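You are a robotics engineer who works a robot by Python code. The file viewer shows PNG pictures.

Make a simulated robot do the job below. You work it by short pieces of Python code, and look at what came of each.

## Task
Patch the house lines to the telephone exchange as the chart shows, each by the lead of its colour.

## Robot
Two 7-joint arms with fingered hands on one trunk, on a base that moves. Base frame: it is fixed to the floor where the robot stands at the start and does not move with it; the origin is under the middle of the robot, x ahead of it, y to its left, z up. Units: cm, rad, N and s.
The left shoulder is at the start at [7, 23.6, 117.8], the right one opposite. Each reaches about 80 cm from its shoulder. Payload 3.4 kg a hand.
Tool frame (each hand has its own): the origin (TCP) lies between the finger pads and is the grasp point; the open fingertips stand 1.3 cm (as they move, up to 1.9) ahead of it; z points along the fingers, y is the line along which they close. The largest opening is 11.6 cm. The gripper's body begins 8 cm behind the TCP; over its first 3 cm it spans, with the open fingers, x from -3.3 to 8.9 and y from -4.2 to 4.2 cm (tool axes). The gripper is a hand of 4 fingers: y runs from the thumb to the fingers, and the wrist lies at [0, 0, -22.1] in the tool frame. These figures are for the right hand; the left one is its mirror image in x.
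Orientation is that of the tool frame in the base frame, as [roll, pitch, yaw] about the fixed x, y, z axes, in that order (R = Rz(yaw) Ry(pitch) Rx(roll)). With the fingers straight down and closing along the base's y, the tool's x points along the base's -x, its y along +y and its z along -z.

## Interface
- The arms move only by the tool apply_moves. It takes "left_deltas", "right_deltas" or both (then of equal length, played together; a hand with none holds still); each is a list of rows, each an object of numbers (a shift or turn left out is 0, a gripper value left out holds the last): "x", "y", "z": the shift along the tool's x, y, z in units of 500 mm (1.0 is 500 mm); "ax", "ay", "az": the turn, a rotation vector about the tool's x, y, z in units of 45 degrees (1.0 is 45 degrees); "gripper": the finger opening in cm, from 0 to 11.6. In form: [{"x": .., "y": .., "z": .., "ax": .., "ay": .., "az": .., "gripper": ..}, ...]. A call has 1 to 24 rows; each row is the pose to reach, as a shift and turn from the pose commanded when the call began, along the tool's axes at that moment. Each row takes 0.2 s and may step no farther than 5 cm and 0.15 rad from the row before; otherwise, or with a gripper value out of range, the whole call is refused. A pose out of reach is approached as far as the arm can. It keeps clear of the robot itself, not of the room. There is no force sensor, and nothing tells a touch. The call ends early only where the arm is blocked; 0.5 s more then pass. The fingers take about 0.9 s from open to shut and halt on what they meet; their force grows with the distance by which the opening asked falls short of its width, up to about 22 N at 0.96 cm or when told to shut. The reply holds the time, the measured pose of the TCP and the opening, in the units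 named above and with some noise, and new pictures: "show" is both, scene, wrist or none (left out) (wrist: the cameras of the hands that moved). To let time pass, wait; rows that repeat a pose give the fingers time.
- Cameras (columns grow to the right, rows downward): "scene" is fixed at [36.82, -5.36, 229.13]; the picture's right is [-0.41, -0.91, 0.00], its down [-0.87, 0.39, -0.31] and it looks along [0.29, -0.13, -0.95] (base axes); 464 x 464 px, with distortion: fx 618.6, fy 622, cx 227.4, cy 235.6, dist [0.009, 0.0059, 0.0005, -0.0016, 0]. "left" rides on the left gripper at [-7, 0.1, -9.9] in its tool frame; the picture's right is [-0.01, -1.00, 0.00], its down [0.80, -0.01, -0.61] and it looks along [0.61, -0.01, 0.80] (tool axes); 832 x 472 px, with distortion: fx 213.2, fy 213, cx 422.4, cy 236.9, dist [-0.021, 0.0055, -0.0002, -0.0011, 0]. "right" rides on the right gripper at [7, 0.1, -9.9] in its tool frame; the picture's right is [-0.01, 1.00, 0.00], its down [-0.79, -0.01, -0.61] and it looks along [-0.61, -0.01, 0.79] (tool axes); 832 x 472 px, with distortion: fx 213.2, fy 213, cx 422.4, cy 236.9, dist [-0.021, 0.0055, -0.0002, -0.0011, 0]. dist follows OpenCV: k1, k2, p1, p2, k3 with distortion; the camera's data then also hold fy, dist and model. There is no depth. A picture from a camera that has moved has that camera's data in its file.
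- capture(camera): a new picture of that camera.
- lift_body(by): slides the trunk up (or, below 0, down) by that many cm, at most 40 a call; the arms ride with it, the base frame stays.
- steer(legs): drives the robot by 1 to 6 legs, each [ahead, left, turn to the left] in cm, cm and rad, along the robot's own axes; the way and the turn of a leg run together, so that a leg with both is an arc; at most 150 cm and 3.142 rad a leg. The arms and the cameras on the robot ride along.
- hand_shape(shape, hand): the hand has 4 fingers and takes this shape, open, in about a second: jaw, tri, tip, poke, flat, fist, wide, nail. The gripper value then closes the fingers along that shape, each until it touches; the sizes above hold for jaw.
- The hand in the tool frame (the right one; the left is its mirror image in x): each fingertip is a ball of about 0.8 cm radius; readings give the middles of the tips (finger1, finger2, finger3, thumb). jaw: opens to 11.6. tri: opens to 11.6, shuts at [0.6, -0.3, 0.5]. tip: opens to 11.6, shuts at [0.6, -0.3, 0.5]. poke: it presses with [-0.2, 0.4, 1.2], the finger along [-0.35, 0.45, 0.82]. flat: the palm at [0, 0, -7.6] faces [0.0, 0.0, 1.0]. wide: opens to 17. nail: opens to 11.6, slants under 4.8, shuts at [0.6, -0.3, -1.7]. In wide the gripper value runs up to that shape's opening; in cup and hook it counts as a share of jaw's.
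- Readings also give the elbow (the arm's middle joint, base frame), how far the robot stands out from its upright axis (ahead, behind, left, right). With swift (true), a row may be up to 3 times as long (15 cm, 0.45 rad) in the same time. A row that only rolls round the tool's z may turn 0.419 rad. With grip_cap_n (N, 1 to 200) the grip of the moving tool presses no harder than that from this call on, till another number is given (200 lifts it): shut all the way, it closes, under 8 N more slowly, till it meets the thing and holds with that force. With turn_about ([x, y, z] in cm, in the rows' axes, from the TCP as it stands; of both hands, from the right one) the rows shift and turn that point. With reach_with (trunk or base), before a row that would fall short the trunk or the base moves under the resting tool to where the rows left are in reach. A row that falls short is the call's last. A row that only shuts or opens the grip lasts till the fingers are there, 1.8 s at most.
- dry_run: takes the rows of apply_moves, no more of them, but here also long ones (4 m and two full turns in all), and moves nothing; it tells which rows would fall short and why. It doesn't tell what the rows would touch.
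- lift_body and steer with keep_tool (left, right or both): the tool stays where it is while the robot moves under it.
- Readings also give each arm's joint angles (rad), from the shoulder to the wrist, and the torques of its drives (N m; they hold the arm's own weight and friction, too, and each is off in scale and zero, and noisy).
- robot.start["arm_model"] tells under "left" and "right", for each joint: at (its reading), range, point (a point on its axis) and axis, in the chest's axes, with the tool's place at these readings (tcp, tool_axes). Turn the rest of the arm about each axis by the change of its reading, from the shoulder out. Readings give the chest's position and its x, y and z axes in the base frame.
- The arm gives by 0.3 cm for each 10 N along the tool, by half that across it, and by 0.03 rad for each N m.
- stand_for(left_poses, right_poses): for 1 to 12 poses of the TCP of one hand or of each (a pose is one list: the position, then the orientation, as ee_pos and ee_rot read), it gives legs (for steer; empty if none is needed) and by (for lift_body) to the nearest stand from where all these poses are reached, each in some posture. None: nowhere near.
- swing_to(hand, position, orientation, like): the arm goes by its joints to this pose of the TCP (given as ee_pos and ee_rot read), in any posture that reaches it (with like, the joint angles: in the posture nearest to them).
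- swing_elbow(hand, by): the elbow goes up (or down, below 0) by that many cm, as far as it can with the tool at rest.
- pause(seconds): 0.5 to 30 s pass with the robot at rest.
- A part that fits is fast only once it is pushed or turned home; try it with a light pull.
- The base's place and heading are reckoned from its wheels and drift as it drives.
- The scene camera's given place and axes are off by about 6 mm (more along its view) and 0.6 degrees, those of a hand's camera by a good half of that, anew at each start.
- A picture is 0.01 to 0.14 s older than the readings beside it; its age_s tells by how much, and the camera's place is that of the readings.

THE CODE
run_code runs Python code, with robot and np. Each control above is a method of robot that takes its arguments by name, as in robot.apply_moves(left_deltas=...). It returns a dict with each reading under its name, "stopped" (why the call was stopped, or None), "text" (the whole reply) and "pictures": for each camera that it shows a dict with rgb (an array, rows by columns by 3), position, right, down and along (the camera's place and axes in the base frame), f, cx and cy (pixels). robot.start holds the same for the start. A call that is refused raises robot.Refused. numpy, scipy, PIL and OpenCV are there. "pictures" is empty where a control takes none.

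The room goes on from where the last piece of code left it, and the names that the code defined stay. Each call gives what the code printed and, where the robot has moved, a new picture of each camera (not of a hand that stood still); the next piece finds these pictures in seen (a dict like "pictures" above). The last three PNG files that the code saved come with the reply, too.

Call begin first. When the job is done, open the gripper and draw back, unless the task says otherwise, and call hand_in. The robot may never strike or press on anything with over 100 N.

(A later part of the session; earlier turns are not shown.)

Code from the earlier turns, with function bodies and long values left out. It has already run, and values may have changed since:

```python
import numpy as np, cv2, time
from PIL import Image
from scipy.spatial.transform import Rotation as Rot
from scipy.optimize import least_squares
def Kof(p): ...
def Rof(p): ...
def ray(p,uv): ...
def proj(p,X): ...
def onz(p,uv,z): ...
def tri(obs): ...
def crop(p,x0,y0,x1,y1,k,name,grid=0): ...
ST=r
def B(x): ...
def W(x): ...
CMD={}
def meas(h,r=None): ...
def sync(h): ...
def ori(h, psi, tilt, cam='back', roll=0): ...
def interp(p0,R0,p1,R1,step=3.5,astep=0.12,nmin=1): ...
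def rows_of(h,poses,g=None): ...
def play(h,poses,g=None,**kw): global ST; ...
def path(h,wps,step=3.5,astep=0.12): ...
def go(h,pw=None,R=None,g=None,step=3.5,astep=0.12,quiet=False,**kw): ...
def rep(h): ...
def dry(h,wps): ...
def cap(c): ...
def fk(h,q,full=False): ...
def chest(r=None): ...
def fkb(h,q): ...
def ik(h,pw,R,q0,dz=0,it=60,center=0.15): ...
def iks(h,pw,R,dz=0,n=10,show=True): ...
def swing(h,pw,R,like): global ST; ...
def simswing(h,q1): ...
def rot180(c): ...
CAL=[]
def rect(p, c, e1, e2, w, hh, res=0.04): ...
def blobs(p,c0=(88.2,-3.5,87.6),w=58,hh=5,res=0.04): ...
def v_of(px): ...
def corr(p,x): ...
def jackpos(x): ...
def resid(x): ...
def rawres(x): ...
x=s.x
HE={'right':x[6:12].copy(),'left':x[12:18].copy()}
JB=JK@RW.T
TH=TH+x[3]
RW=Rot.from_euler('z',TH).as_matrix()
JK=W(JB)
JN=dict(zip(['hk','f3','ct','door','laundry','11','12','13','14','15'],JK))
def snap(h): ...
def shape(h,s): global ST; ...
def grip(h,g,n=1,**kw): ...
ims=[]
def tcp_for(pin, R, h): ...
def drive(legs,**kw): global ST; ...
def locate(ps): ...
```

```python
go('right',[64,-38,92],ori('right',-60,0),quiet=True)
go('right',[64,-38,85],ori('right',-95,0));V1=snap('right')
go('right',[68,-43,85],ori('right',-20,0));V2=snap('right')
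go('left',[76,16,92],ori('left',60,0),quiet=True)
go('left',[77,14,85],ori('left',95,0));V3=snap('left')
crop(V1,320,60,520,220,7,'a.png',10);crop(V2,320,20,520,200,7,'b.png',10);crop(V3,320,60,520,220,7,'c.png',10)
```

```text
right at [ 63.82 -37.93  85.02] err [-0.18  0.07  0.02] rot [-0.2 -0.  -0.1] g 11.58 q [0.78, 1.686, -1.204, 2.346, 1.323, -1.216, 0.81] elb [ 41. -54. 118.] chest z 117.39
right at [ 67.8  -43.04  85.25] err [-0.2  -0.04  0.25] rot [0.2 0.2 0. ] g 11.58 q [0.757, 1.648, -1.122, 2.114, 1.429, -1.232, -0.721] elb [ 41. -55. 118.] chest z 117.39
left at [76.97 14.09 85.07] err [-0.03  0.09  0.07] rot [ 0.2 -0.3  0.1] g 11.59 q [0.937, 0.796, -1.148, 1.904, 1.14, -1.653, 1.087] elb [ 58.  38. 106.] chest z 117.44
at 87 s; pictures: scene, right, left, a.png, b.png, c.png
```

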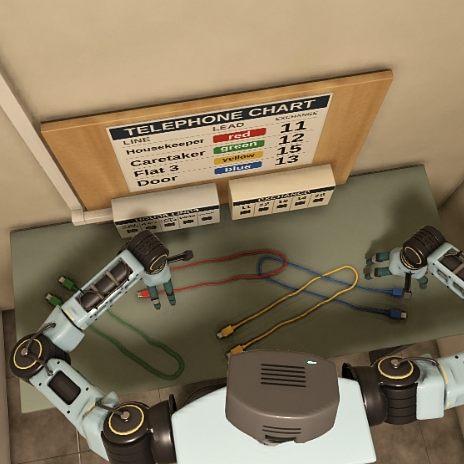

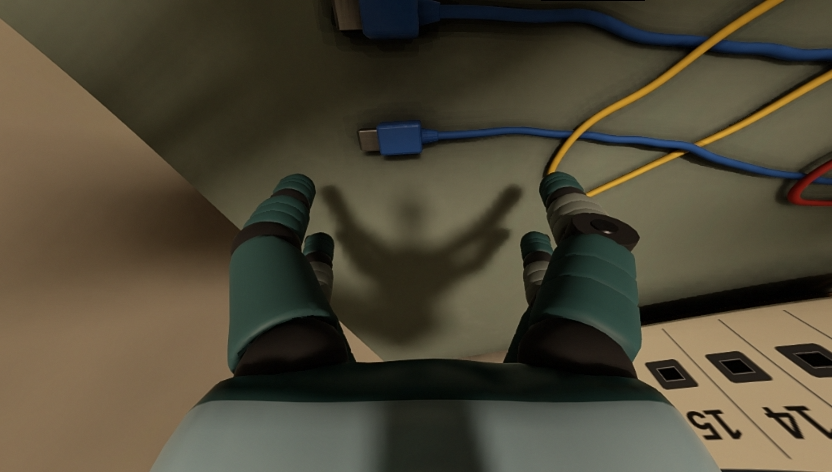

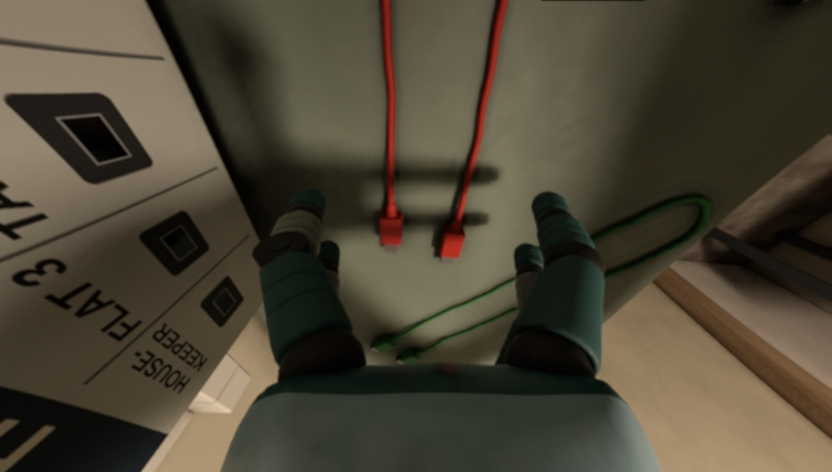

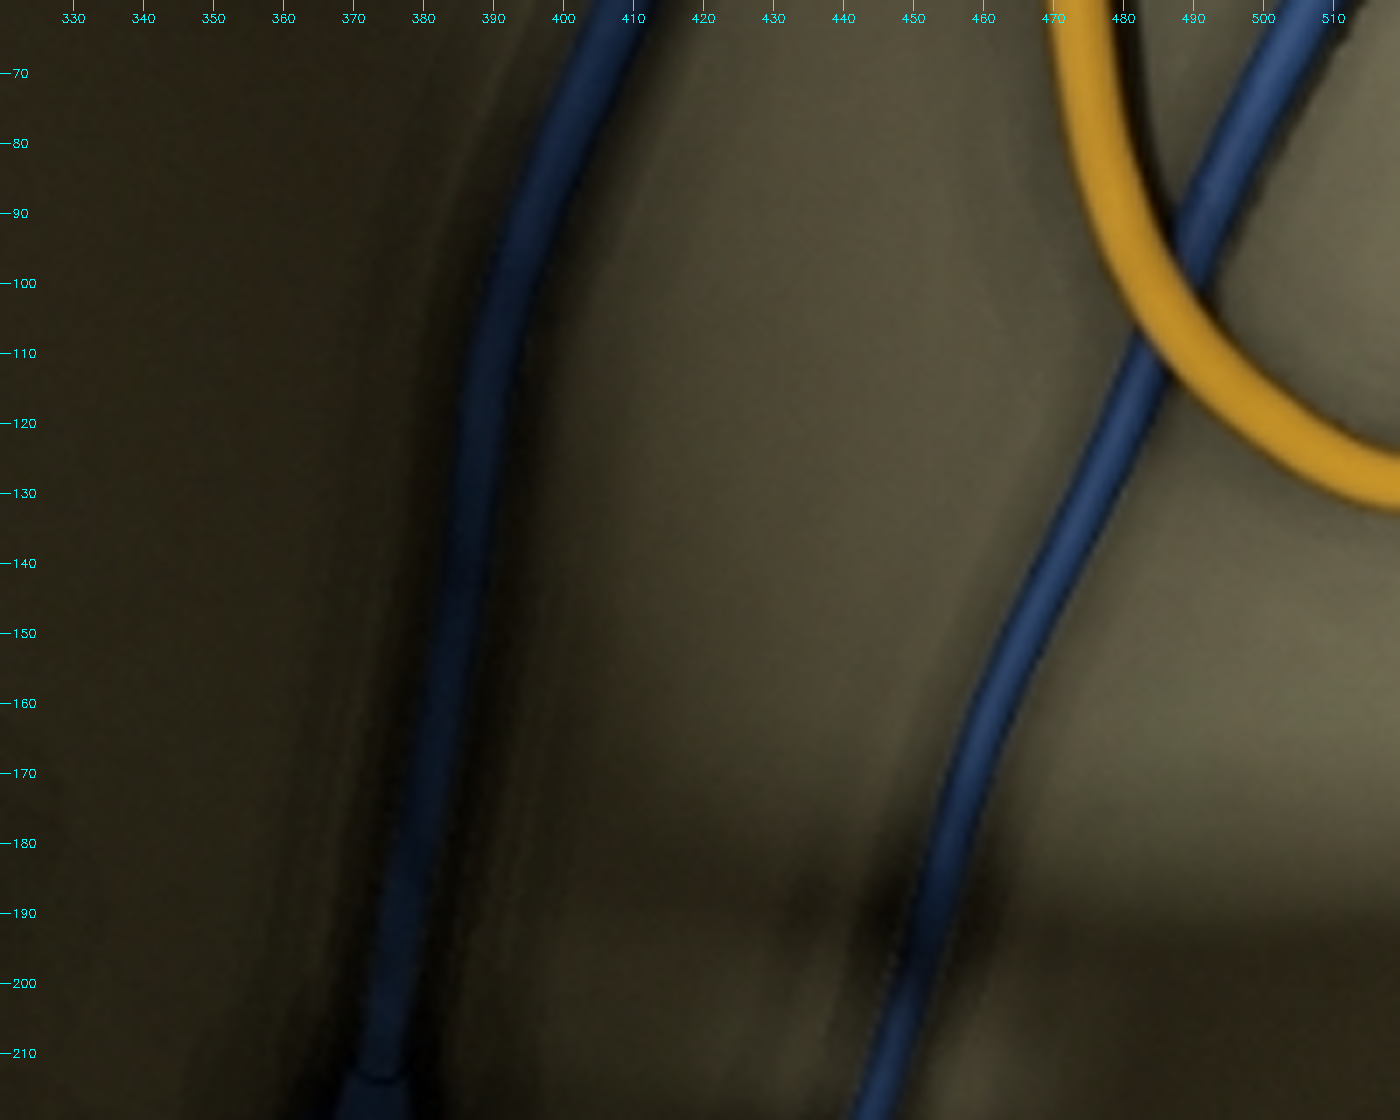

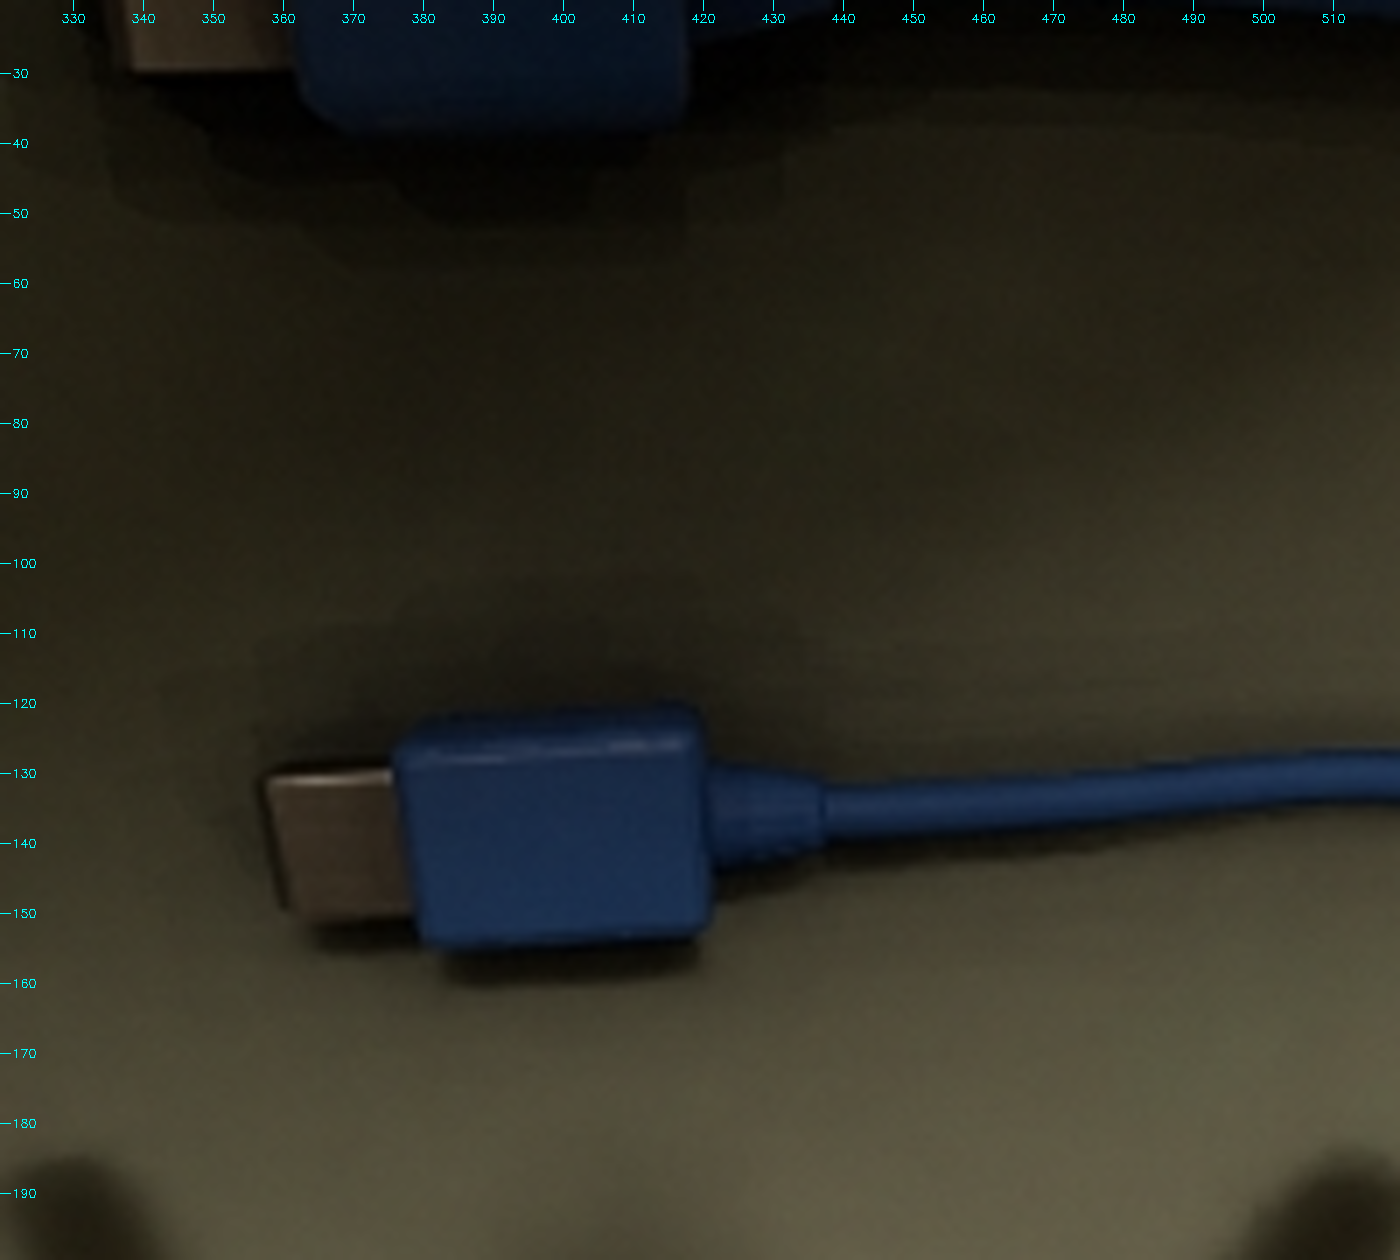

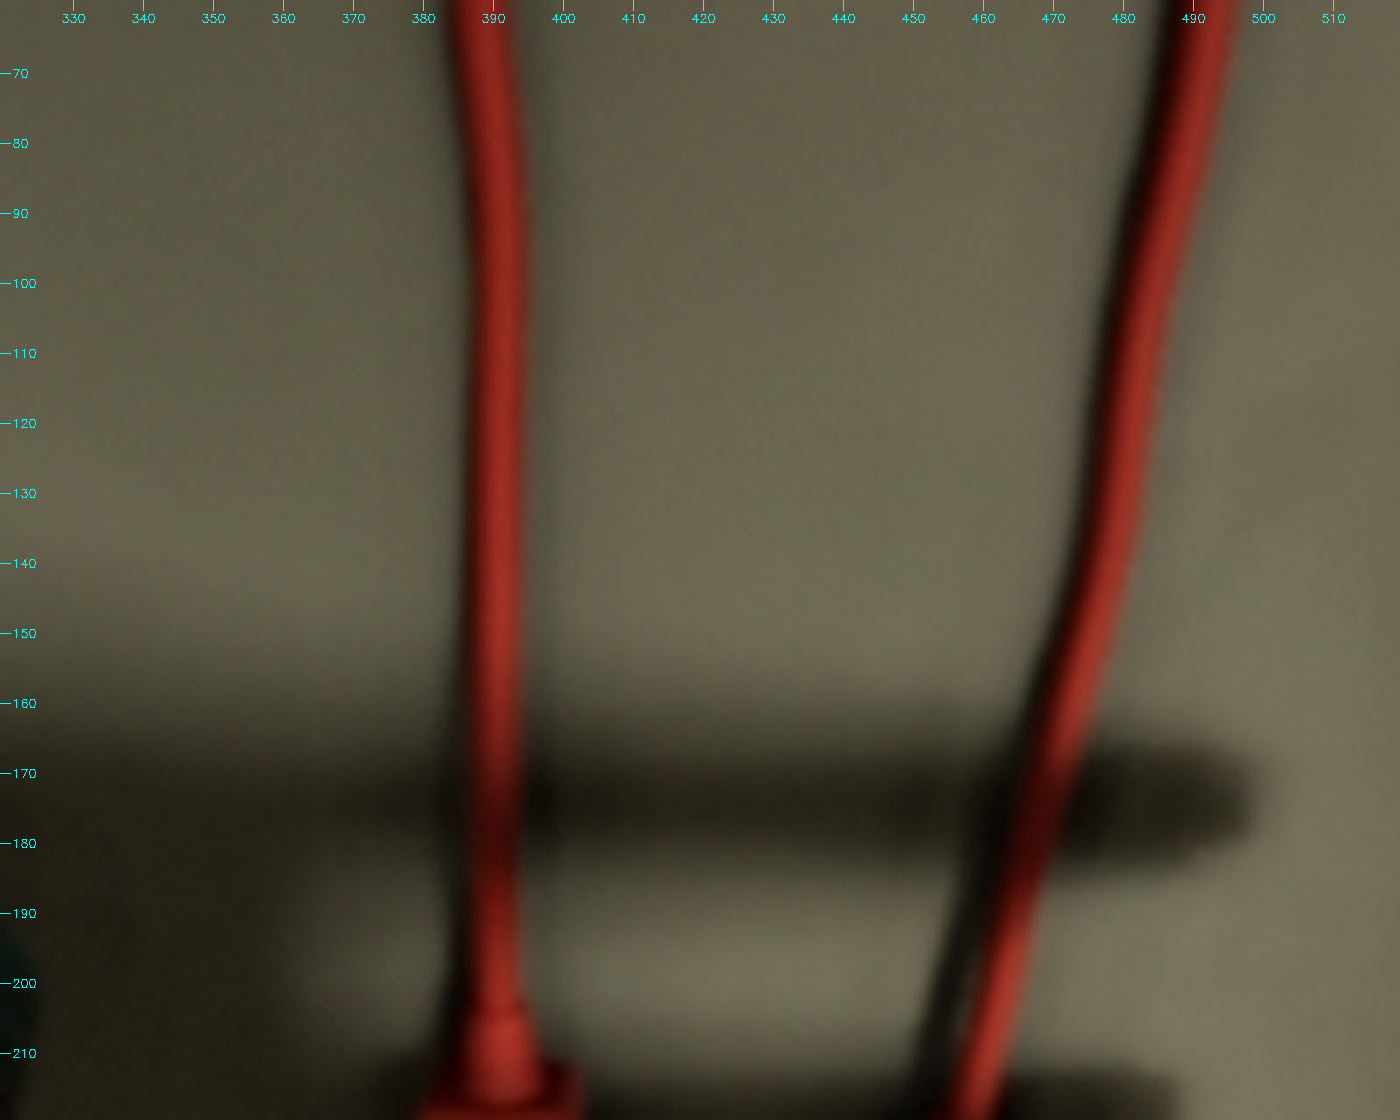

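```python
go('left',[72,20,98],ori('left',60,0),quiet=True)
go('right',[66,-43,85.5],ori('right',-5,35));V4=snap('right')
go('right',[66,-41,85],ori('right',-50,25));V5=snap('right')
go('right',[62,-43,84],ori('right',-98,0));V6=snap('right')
go('right',[61,-38,84.5],ori('right',-130,0));V7=snap('right')
def around(p,pw,r=35,k=10,name=None,grid=10,gam=0.7):
    u,v=proj(p,B(pw))[0];q=dict(p);q['rgb']=((p['rgb']/255.)**gam*255).astype(np.uint8)
    x0=int(np.clip(u-r,0,p['rgb'].shape[1]-2*r));y0=int(np.clip(v-r,0,p['rgb'].shape[0]-2*r))
    return crop(q,x0,y0,x0+2*r,y0+2*r,k,name,grid),(x0,y0,k)
b1=np.array([64.0,-43.2,80.7])
ims=[around(p,b1,45,6)[0] for p in(V1,V2,V4,V5,V6,V7)]
Image.fromarray(np.vstack([np.hstack(ims[:3]),np.hstack(ims[3:])])).save('a.png')
```

```text
right at [ 65.97 -43.05  85.73] err [-0.03 -0.05  0.23] rot [-0.1 -0.1 -0. ] g 11.58 q [0.853, 2.044, -1.649, 2.496, 0.337, -0.536, -0.267] elb [ 33. -52. 124.] chest z 117.36
right at [ 66.02 -42.83  85.37] err [ 0.02 -1.83  0.37] rot [-4.  -8.1 38.5] g 11.58 q [0.88, 2.0, -1.649, 2.51, 0.365, -0.654, -0.18] elb [ 33. -53. 123.] chest z 117.36
right at [ 64.31 -46.89  84.19] err [ 2.31 -3.89  0.19] rot [-4.  -7.8 38.8] g 11.58 q [0.927, 1.906, -1.449, 2.236, 1.328, -0.93, -0.106] elb [ 35. -54. 121.] chest z 117.45
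right at [ 60.36 -43.76  84.19] err [-0.64 -5.76 -0.31] rot [-4.  -8.  38.5] g 11.58 q [0.946, 1.991, -1.55, 2.416, 1.183, -0.899, 0.592] elb [ 33. -53. 122.] chest z 117.53
at 95 s; pictures: scene, right, left, a.png
```

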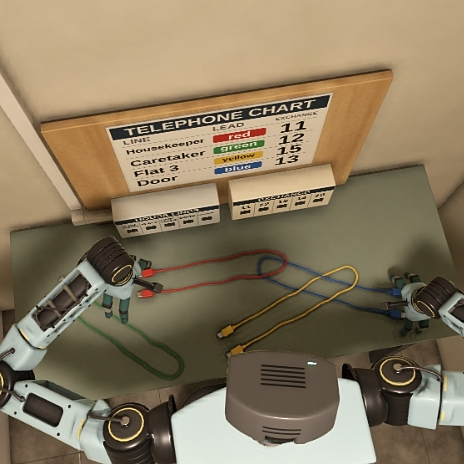

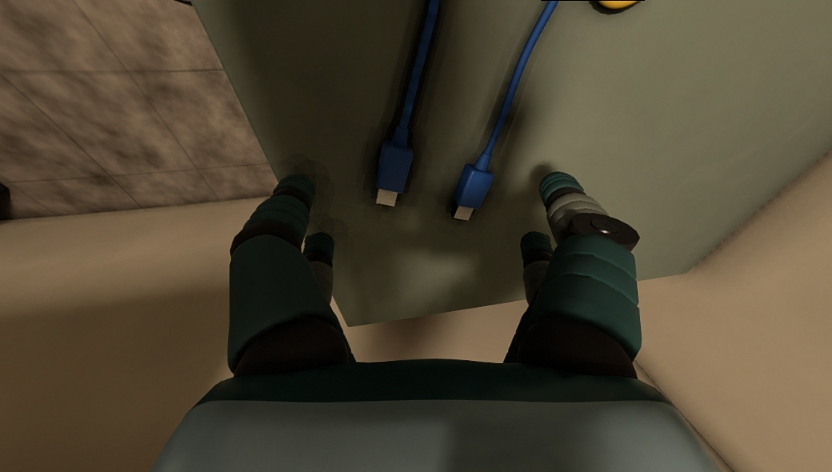

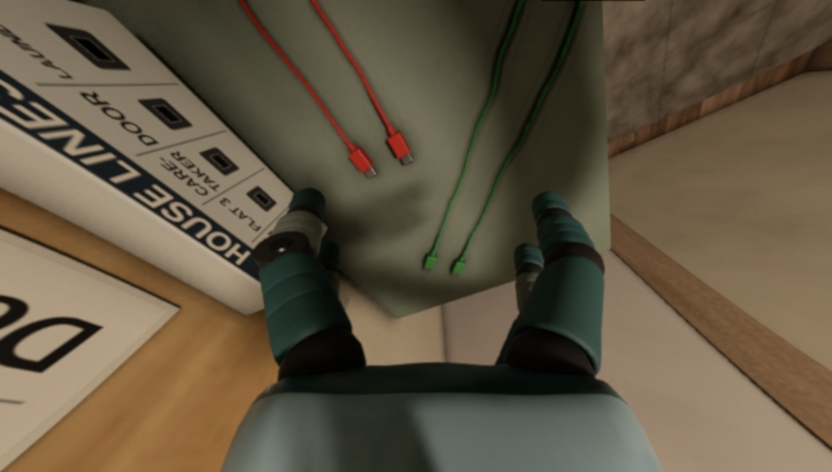

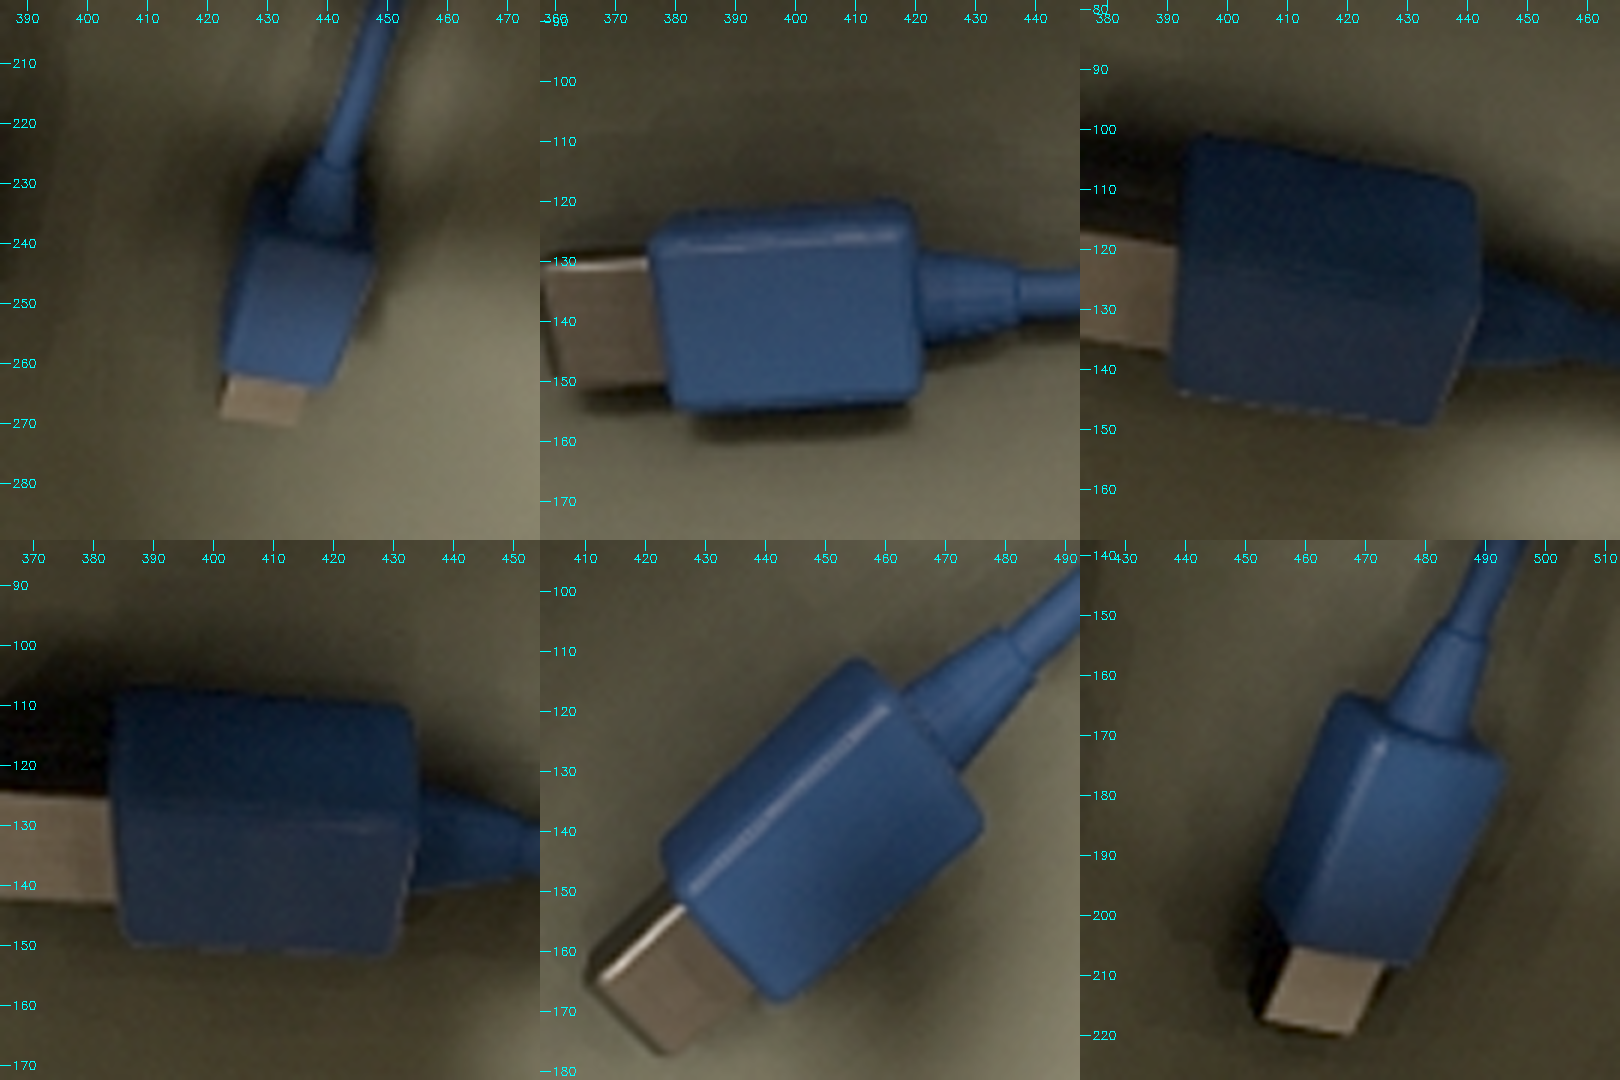

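```python
sync('right')
class Short(Exception): pass
def play(h,poses,g=None,tol=0.8,**kw):
    global ST
    i=0
    while i<len(poses):
        ch=poses[i:i+20];i+=20
        ST=robot.apply_moves(**{h+'_deltas':rows_of(h,ch,g)},**kw)
        p,R=meas(h);ep=np.linalg.norm(p-ch[-1][0]);er=np.degrees(Rot.from_matrix(R.T@ch[-1][1]).magnitude())
        if ST['stopped'] or ep>tol or er>2.5*max(1,tol) or 'short' in ST['text']:
            print('PROBLEM',ST['stopped'],round(ep,2),round(er,1),[l for l in ST['text'].split('\n') if not l.startswith(('left_','right_','chest','stands','robot x','trunk tr'))]);sync(h);rep(h);raise Short()
        CMD[h]=ch[-1]
    return True
from scipy.spatial import ConvexHull
from scipy.ndimage import map_coordinates
def fib(n):
    i=np.arange(n)+.5;z=1-2*i/n;a=np.pi*(1+5**.5)*i;r=np.sqrt(1-z*z);return np.stack([r*np.cos(a),r*np.sin(a),z],1)
SPH=fib(300)
def rbox(x0,x1,w,hh,r):
    c=np.array([(x0+x1)/2,0,0]);e=np.array([(x1-x0)/2,w/2,hh/2])-r
    return c+np.sign(SPH)*e+SPH*r
# plug frame: origin at the middle of the body's front face, x toward the nose, z up
def Tpose(z):  # u,v,z,yaw,pitch(nose up +),roll in deg (wall frame)
    return np.array(z[:3],float),Rot.from_euler('ZYX',[z[3],-z[4],z[5]],degrees=True).as_matrix()
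def pp(p,t,R,X): return proj(p,(np.atleast_2d(X)@R.T+t)@RW.T)
def boot(D):
    a=np.linspace(0,2*np.pi,16,endpoint=False)
    return np.vstack([np.stack([0*a+x,r*np.cos(a),r*np.sin(a)],1) for x,r in((-D[0],0.46),(-D[0]-1.0,0.28),(-D[0]-2.0,0.28))])
def inside(poly,pts,m=0):
    c=cv2.convexHull(poly.astype(np.float32));return np.array([cv2.pointPolygonTest(c,(float(a),float(b)),True)>-m for a,b in pts])
def chroma(rgb,col):
    r,g,b=[rgb[...,i].astype(np.float32) for i in range(3)]
    return {'blue':b-0.75*r,'red':r-1.15*g,'green':g-1.0*r,'yellow':r-1.6*b}[col]
def fingers_px(p,holder,r=0.85):
    # discs of the fingertips of the holding hand in picture p
    if holder is None: return []
    tp,tR,tips=holder;out=[]
    for t in tips:
        for k in range(4):
            X=tp+tR@(np.array(t)+np.array([0,np.sign(t[1])*0.6*k,-0.75*k]));d=(X-p['position'])@Rof(p)
            if d[2]>1: out.append((proj(p,X)[0],r*213/d[2]))
    return out
def edges(p,t,R,D,col,rng=5,holder=None):
    X=rbox(-D[0],0,D[1],D[2],D[3]);uv=pp(p,t,R,X);hv=ConvexHull(uv).vertices
    ch=chroma(p['rgb'],col);S=[];bt=pp(p,t,R,boot(D));ns=pp(p,t,R,rbox(0,NOSE[0],NOSE[1],NOSE[2],0.02));fg=fingers_px(p,holder)
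    camx=((W(p['position'])-t)@R)[0]
    for a,b in zip(hv,np.roll(hv,-1)):
        L=np.linalg.norm(uv[b]-uv[a])
        if L<4: continue
        n=np.array([uv[b,1]-uv[a,1],uv[a,0]-uv[b,0]])/L
        for f in (np.arange(int(L/1.5))+.5)/int(L/1.5):
            q=uv[a]*(1-f)+uv[b]*f
            if not(rng+2<q[0]<830-rng and rng+2<q[1]<470-rng): continue
            if inside(bt,[q],2.5)[0] or (camx>-0.3 and inside(ns,[q],2)[0]): continue
            if any(np.linalg.norm(q-c)<rr+1.5 for c,rr in fg): continue
            ss=np.arange(-rng,rng+.01,.25);pr=map_coordinates(ch,[q[1]+ss*n[1],q[0]+ss*n[0]],order=1)
            g=-np.gradient(cv2.GaussianBlur(pr[:,None],(1,0),0,sigmaY=2)[:,0])
            # outermost place where the colour falls to half its value just inside
            lo=np.median(pr[-5:]);ks=[k for k in range(len(ss)-1) if pr[k]-lo>max(4,0.2*(pr.max()-lo))]
            if not ks or pr.max()-lo<8: continue
            k0=ks[-1];hi=pr[max(0,k0-10):k0+1].max();mid=(hi+lo)/2
            kk=[k for k in range(max(0,k0-10),len(ss)-1) if pr[k]>=mid>pr[k+1]]
            if not kk: continue
            k=kk[-1];s0=ss[k]+.25*(pr[k]-mid)/(pr[k]-pr[k+1])
            S.append((a,b,f,n,q+s0*n))
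    return S
NOSE=[1.3,1.2,0.75];DIM=[2.6,1.8,1.4,0.2]
def eres(p,t,R,D,S):
    if not S: return np.zeros(0)
    X=rbox(-D[0],0,D[1],D[2],D[3]);P=np.array([X[a]*(1-f)+X[b]*f for a,b,f,n,q in S])
    return ((pp(p,t,R,P)-np.array([s[4] for s in S]))*np.array([s[3] for s in S])).sum(1)
def draw(p,t,R,r=40,k=7,S=None,extra=None):
    im,(x0,y0,k)=around(p,t+R@[-0.8,0,0],r,k)
    f=lambda uv:np.round(((uv-[x0,y0]+.5)*k-.5)*16).astype(np.int32)
    uv=pp(p,t,R,rbox(-DIM[0],0,*DIM[1:]));cv2.polylines(im,[f(uv[ConvexHull(uv).vertices])],True,(255,255,255),1,cv2.LINE_AA,4)
    c=np.array([[x,y,z] for x in(0,NOSE[0]) for y in(-NOSE[1]/2,NOSE[1]/2) for z in(-NOSE[2]/2,NOSE[2]/2)]);uv=f(pp(p,t,R,c))
    for a,b in[(0,4),(1,5),(2,6),(3,7),(4,5),(6,7),(4,6),(5,7)]: cv2.line(im,tuple(map(int,uv[a])),tuple(map(int,uv[b])),(0,255,255),1,cv2.LINE_AA,4)
    for s_ in S or []: cv2.circle(im,tuple(map(int,f(s_[4]))),24,(255,0,255),-1,cv2.LINE_AA,4)
    for poly in extra or []: cv2.polylines(im,[f(proj(p,np.array(poly)@RW.T))],True,(0,255,0),1,cv2.LINE_AA,4)
    return im
# nose top corners, hand-read
c1=tri([(V1,(422,268.5)),(V6,(423,177.5))]);
tipL=tri([(V1,(434.5,270.5)),(V2,(361.5,151)),(V6,(423.5,177.5)),(V7,(467.5,220))]);tipR=tri([(V1,(422,269)),(V2,(357.5,131)),(V6,(412,166)),(V7,(453,217))])
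print(W(tipL[0]),tipL[1],W(tipR[0]),tipR[1],np.linalg.norm(tipL[0]-tipR[0]))
VS=[V1,V2,V4,V5,V6,V7]
tip=W((tipL[0]+tipR[0])/2);z=np.r_[tip+[0.25,1.25,-0.37],-103,0,0];D=np.array(DIM)
for it in range(5):
    t,R=Tpose(z);Ss=[edges(p,t,R,D,'blue',6 if it<2 else 4) for p in VS]
    def rs(y):
        t,R=Tpose(y[:6]);return np.concatenate([eres(p,t+y[10+3*i:13+3*i],R,y[6:10],S)/0.3 for i,(p,S) in enumerate(zip(VS,Ss))]+[y[10:]/0.02])
    s=least_squares(rs,np.r_[z,D,np.zeros(18)],loss='soft_l1');z=s.x[:6];D=s.x[6:10];print(z,D,np.median(np.abs(s.fun))*.3)
DIM=list(D);t,R=Tpose(z);off=s.x[10:].reshape(-1,3);print(off)
ims=[draw(p,t+o,R,45,6,S) for p,S,o in zip(VS,Ss,off)]
Image.fromarray(np.vstack([np.hstack(ims[:3]),np.hstack(ims[3:])])).save('a.png')
```

```text
[ 64.039 -45.985  80.968] [0.5, 1.1, 2.3, 0.9] [ 62.939 -45.6    81.03 ] [0.4, 1.2, 1.1, 0.6] 1.1673858333129112
[  63.863  -44.739   80.582 -106.674   -0.247    1.302] [2.628 1.755 1.524 0.235] 0.12645967459398766
[  63.843  -44.743   80.589 -107.348    0.056    0.205] [2.604 1.691 1.506 0.175] 0.11283746595776825
[  63.846  -44.739   80.586 -107.432    0.1     -0.092] [2.596 1.686 1.498 0.169] 0.10329084909010564
[  63.846  -44.74    80.587 -107.45     0.134   -0.075] [2.595 1.685 1.493 0.164] 0.09973887532395748
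[  63.846  -44.738   80.587 -107.456    0.143   -0.117] [2.595 1.685 1.495 0.165] 0.10276644783035398
[[ 0.027 -0.021  0.028]
 [-0.02  -0.042 -0.015]
 [-0.02  -0.042  0.009]
 [ 0.014  0.106 -0.013]
 [-0.028  0.115 -0.049]
 [ 0.033  0.014  0.031]]
at 95 s; pictures: a.png
```

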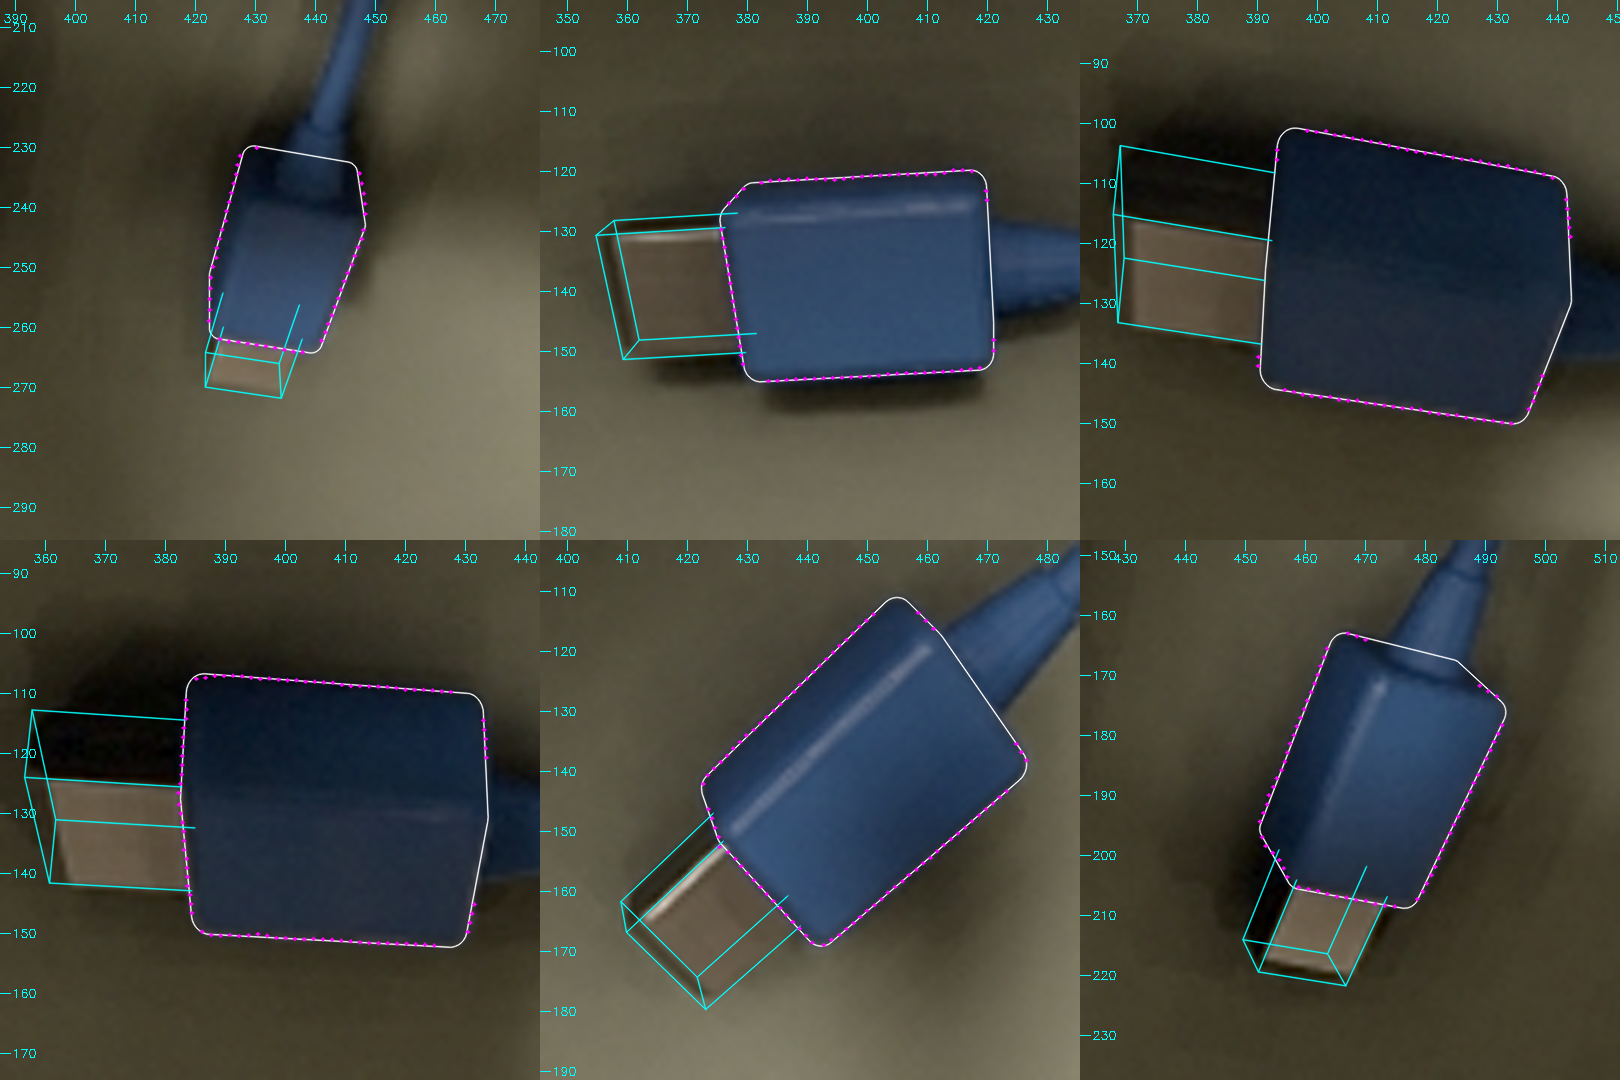

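```python
DIM=[2.6,1.69,1.5,0.165];NOSE=[1.16,1.13,0.73];ZP=80.59
go('right',[70,-36,95],ori('right',-30,0))
t0=time.time();ps=[cap('right') for i in range(8)];print(time.time()-t0)
print(np.array([W(p['position']) for p in ps]));print(np.array([p['along'] for p in ps]).std(0),[p['age_s'] for p in ps])
rs_=[robot.pause(seconds=0.5) for i in range(6)]
print(np.array([np.r_[W(r['right_ee_pos']),r['right_ee_rot'],r['time_s']] for r in rs_]))
print(np.array([r['right_joint torques'] for r in rs_]))
p=corr(CAL[2],HE['right']);im,xs,ys=rect(p,JN['14'],[0,-1,0],[0,0,-1],3,3,0.005)
im=((im/255.)**0.6*255).astype(np.uint8)
for a in np.arange(-1.2,1.21,0.2):
    k=int((a+1.5)/0.005);cv2.line(im,(k,0),(k,15),(0,255,255));cv2.line(im,(0,k),(15,k),(0,255,255))
p=corr(CAL[3],HE['right']);im2=rect(p,JN['15'],[0,-1,0],[0,0,-1],3,3,0.005)[0];im2=((im2/255.)**0.6*255).astype(np.uint8)
im3=rect(V3,JN['ct'],[0,-1,0],[0,0,-1],3,3,0.005)[0];im3=((im3/255.)**0.6*255).astype(np.uint8)
Image.fromarray(np.hstack([im,im2,im3])).save('a.png')
```

```text
right at [ 69.77 -36.    94.87] err [-0.23 -0.   -0.13] rot [-0.2  0.4  0.2] g 11.58 q [1.1, 1.485, -1.096, 2.224, 1.545, -1.604, -0.325] elb [ 45. -54. 117.] chest z 117.52
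8.38896131515503
[[ 63.731 -32.384 104.96 ]
 [ 63.731 -32.384 104.96 ]
 [ 63.731 -32.384 104.96 ]
 [ 63.731 -32.384 104.96 ]
 [ 63.731 -32.384 104.96 ]
 [ 63.731 -32.384 104.96 ]
 [ 63.731 -32.384 104.96 ]
 [ 63.731 -32.384 104.96 ]]
[0. 0. 0.] [0.028, 0.028, 0.028, 0.028, 0.028, 0.028, 0.028, 0.028]
[[ 69.765 -36.004  94.86   -3.137  -0.004   2.373  97.7  ]
 [ 69.757 -36.016  94.86   -3.137  -0.004   2.373  98.2  ]
 [ 69.757 -36.016  94.86   -3.137  -0.004   2.373  98.7  ]
 [ 69.755 -36.006  94.86   -3.137  -0.004   2.373  99.2  ]
 [ 69.745 -36.009  94.86   -3.137  -0.004   2.373  99.7  ]
 [ 69.755 -36.006  94.86   -3.137  -0.004   2.373 100.2  ]]
[[ 6.99  4.43  5.62  0.11 -0.01  0.05 -0.1 ]
 [ 7.12  3.82  5.61 -0.32 -0.03  0.01 -0.13]
 [ 7.34  3.91  5.7  -0.23 -0.03 -0.01 -0.16]
 [ 7.33  3.96  5.62 -0.09 -0.05  0.03 -0.13]
 [ 7.37  3.95  5.52 -0.16 -0.05  0.01 -0.14]
 [ 7.36  3.84  5.87 -0.25 -0.04  0.01 -0.16]]
at 100 s; pictures: scene, right, a.png
```

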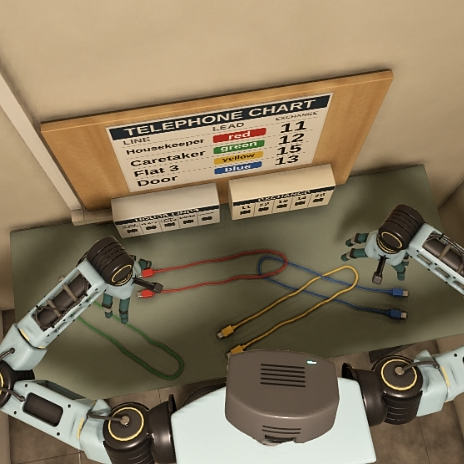

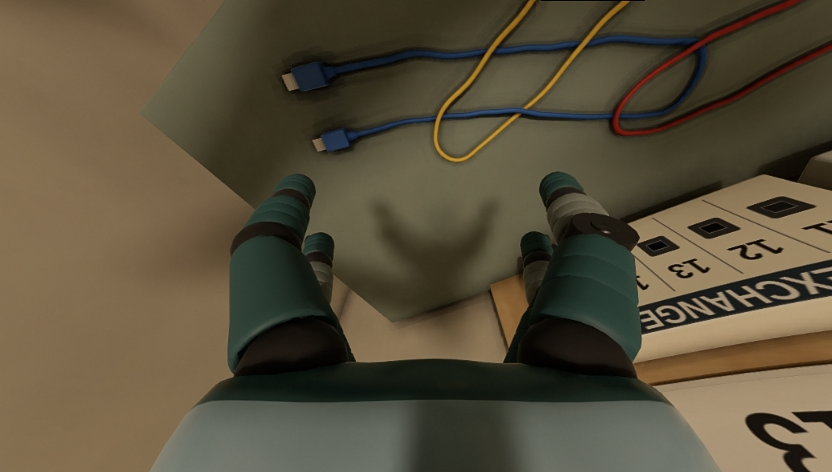

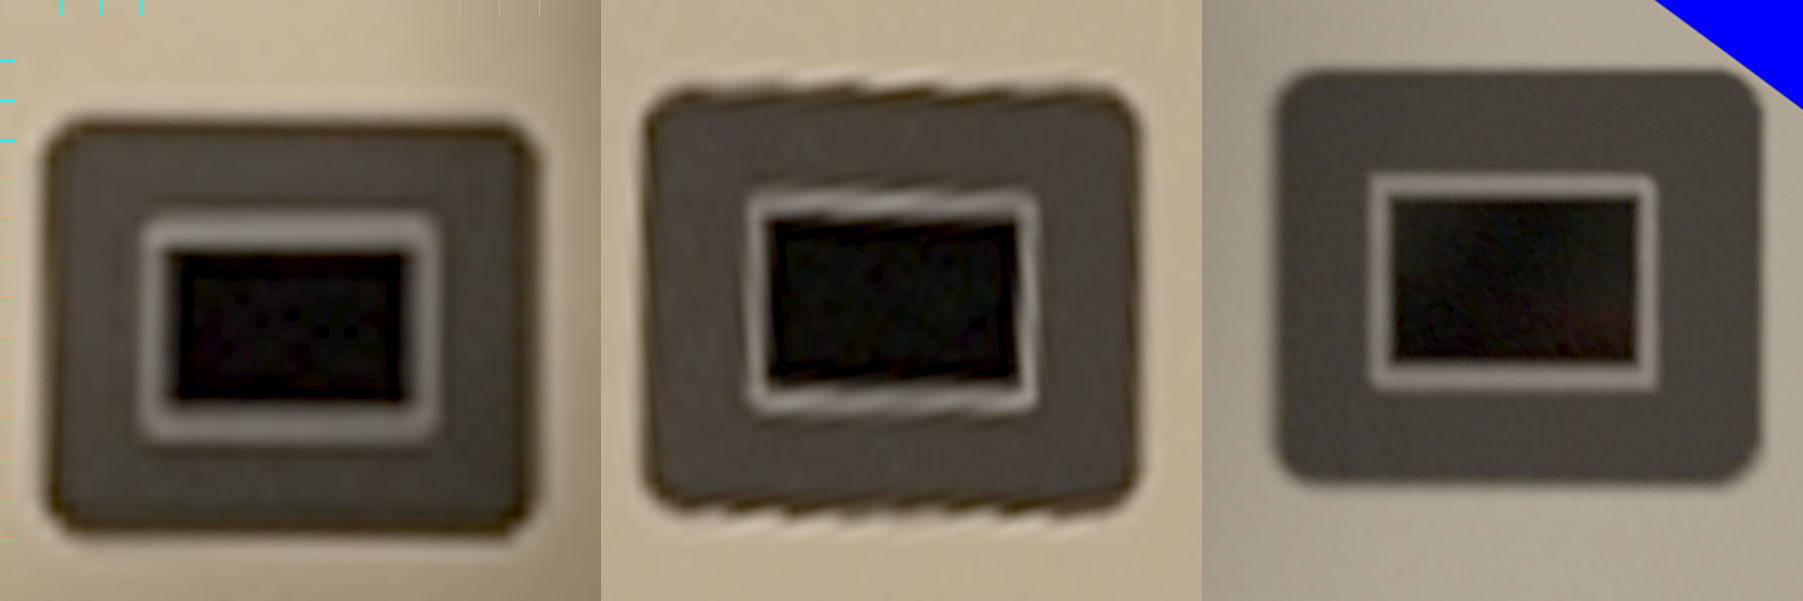

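```python
def fit(ps,col,z0,sig,holder=None,rngs=(9,6,4,3),verbose=True):
    z0=np.array(z0,float);z=z0.copy();sig=np.array(sig,float)
    for rng in rngs:
        t,R=Tpose(z);Ss=[edges(p,t,R,DIM,col,rng,holder) for p in ps]
        def rs(y):
            t,R=Tpose(y);return np.concatenate([eres(p,t,R,DIM,S)/0.3 for p,S in zip(ps,Ss)]+[(y-z0)/sig])
        s=least_squares(rs,z,loss='soft_l1');z=s.x
    sd=np.sqrt(np.diag(np.linalg.inv(s.jac.T@s.jac)))
    if verbose: print('fit',z.round(2),'sd',sd.round(2),'n',[len(S) for S in Ss],'med px %.2f'%(np.median(np.abs(s.fun))*.3))
    return z,Ss
def coarse(p,col,guess,yaw,rad=2.5):
    # centre of the thick coloured blob near the guess, on the table
    im,xs,ys=rect(p,[guess[0],guess[1],ZP+0.2],[1,0,0],[0,1,0],2*rad+4,2*rad+4,0.05)
    ch=chroma(im,col);ch[(im[...,2]>250)&(im[...,0]<5)]=0;thr={'blue':10,'red':10,'green':12,'yellow':25}[col]
    m=cv2.morphologyEx((ch>thr).astype(np.uint8),cv2.MORPH_OPEN,cv2.getStructuringElement(cv2.MORPH_ELLIPSE,(25,25)))
    n,lab,st,ce=cv2.connectedComponentsWithStats(m);c=np.array([[xs[0]+a*0.05,ys[0]+b*0.05] for a,b in ce[1:]]);k=np.argmin(np.linalg.norm(c,axis=1))
    d=np.array([np.cos(np.radians(yaw)),np.sin(np.radians(yaw))])
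    return np.r_[np.array(guess[:2])+c[k]+1.25*d,ZP,yaw,0,0]
TAB=[2,2,0.03,20,0.5,0.5]
PIN=1.7
def grasp_pose(h,z,dz=0):
    t,R=Tpose([z[0],z[1],ZP,z[3],0,0]);Rt=ori(h,z[3],0)
    return tcp_for(t+R@[-PIN,0,0.13+dz],Rt,h),Rt
def settle(h,pw,R,n=2,tol=0.04,**kw):
    # correct the command until the measured pose is the wanted one
    for i in range(n):
        p,Rm=meas(h);e=np.array(pw)-W(p);er=Rot.from_matrix(R@Rm.T)
        if np.linalg.norm(e)<tol and er.magnitude()<0.004: break
        pc,Rc=CMD[h];play(h,[(pc+B(e),er.as_matrix()@Rc)],**kw)
    p,Rm=meas(h);print('settled',(W(p)-pw).round(2),np.degrees(W(Rot.from_matrix(Rm@R.T).as_rotvec())).round(1))
def showfit(ps,z,Ss=None,name='a.png',r=40,k=7,extra=None):
    t,R=Tpose(z);Image.fromarray(np.hstack([draw(p,t,R,r,k,S,extra) for p,S in zip(ps,Ss or [None]*len(ps))])).save(name)
z=coarse(V3,'red',[79.5,17.2],92);print(z)
z,Ss=fit([V3],'red',z,TAB)
pw,Rt=grasp_pose('left',z,3)
go('left',pw+[0,0,3],Rt,g=3.4);go('left',pw,Rt);settle('left',pw,Rt)
P1=snap('left');z1,S1=fit([P1],'red',z,TAB)
showfit([V3],z,Ss,'a.png');showfit([P1],z1,S1,'b.png')
```

```text
[79.614 17.95  80.59  92.     0.     0.   ]
fit [79.61 18.07 80.61 91.78 -0.26  1.37] sd [0.01 0.03 0.03 0.4  0.59 0.65] n [50] med px 0.16
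left at [79.82 14.68 87.1 ] err [ 0.1   0.21 -0.07] rot [ 0.2 -0.1  0. ] g 3.67 q [0.993, 0.757, -1.117, 1.803, 1.173, -1.689, 0.958] elb [ 59.  37. 107.] chest z 117.52
left at [79.59 14.5  84.2 ] err [-0.14  0.03  0.03] rot [ 0.2 -0.   0. ] g 3.5 q [0.949, 0.745, -1.143, 1.766, 1.127, -1.63, 0.942] elb [ 59.  37. 106.] chest z 117.52
settled [ 0.03 -0.06 -0.02] [-0.2 -0.2 -0.1]
fit [79.6  17.83 80.69 91.8  -0.53  1.08] sd [0.01 0.05 0.06 0.34 0.6  0.51] n [54] med px 0.15
at 104 s; pictures: scene, left, a.png, b.png
```

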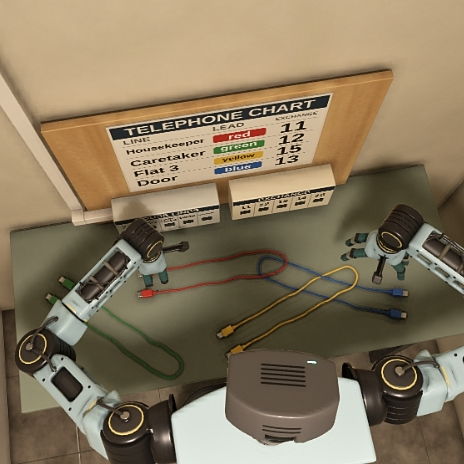

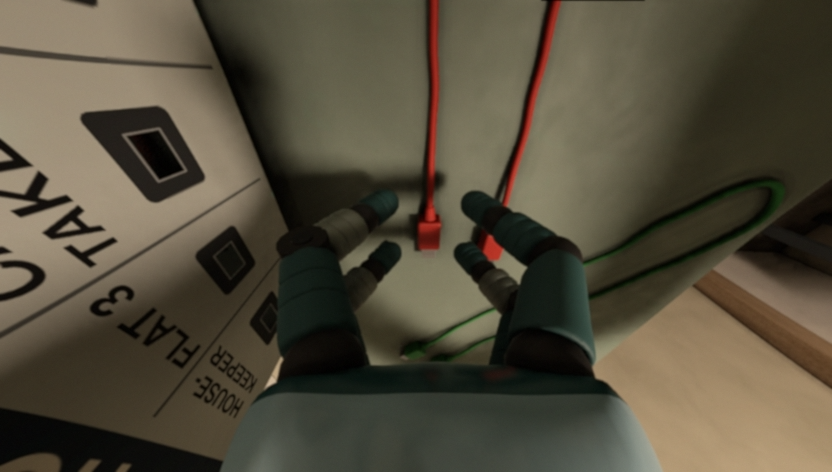

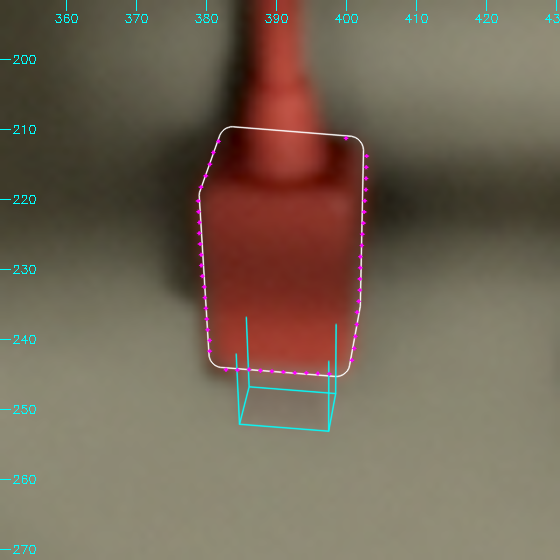

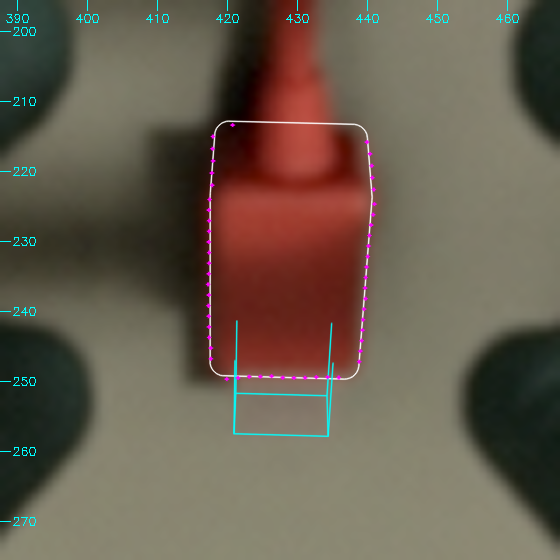

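```python
def rob(r): return np.sign(r)*np.sqrt(2*(np.sqrt(1+r*r)-1))
def fit(ps,col,z0,sig,holder=None,rngs=(9,6,4,3),verbose=True,zp=None):
    z=np.array(z0,float);sig=np.array(sig,float);z0=z.copy() if zp is None else np.array(zp,float)
    for rng in rngs:
        t,R=Tpose(z);Ss=[edges(p,t,R,DIM,col,rng,holder) for p in ps]
        def rs(y):
            t,R=Tpose(y);return np.concatenate([rob(eres(p,t,R,DIM,S)/0.3)*0.6 for p,S in zip(ps,Ss)]+[(y-z0)/sig])
        s=least_squares(rs,z);z=s.x
    sd=np.sqrt(np.diag(np.linalg.inv(s.jac.T@s.jac)))
    if verbose: print('fit',z.round(2),'sd',sd.round(2),'n',[len(S) for S in Ss],'med px %.2f'%(np.median(np.abs(s.fun))*.5))
    return z,Ss
def flat(z): return np.r_[z[:2],ZP,z[3],0,0]
def hold(h): return (*meas(h),ST[h+'_fingertips'])
z1,S1=fit([P1],'red',flat(z),TAB)
pw,Rt=grasp_pose('left',z1,0.7);go('left',pw,Rt,step=1.2);settle('left',pw,Rt)
P2=snap('left');z2,S2=fit([P2],'red',flat(z1),TAB,hold('left'))
pw,Rt=grasp_pose('left',z2,0);settle('left',pw,Rt,n=3)
P3=snap('left');z3,S3=fit([P3],'red',flat(z2),TAB,hold('left'));print(ST['left_fingertips'],ST['left_joint torques'])
showfit([P3],z3,S3,'a.png',r=55,k=7)
```

```text
fit [79.61 17.91 80.6  91.6  -0.09  0.05] sd [0.02 0.03 0.03 0.53 0.5  0.47] n [52] med px 0.15
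left at [79.52 14.35 81.94] err [-0.19  0.04  0.07] rot [ 0.1 -0.1  0.1] g 3.48 q [0.915, 0.731, -1.164, 1.738, 1.091, -1.587, 0.935] elb [ 58.  37. 105.] chest z 117.52
settled [ 0.25  0.04 -0.01] [ 0.2  0.  -0.3]
fit [79.76 18.13 80.62 88.58 -0.13 -0.85] sd [0.01 0.03 0.03 0.51 0.49 0.43] n [59] med px 0.23
settled [ 0.03 -0.02  0.23] [-0.2  0.  -0. ]
fit [79.61 17.95 80.62 90.15 -0.27 -0.13] sd [0.01 0.03 0.03 0.46 0.49 0.46] n [61] med px 0.23
[[-1.88, 2.48, 0.32], [1.94, 2.46, 0.54], [1.91, -2.53, 0.46], [-1.9, -2.33, 0.42]] [6.08, 3.55, 2.88, -0.24, -0.87, -0.27, -0.03]
at 108 s; pictures: scene, left, a.png
```

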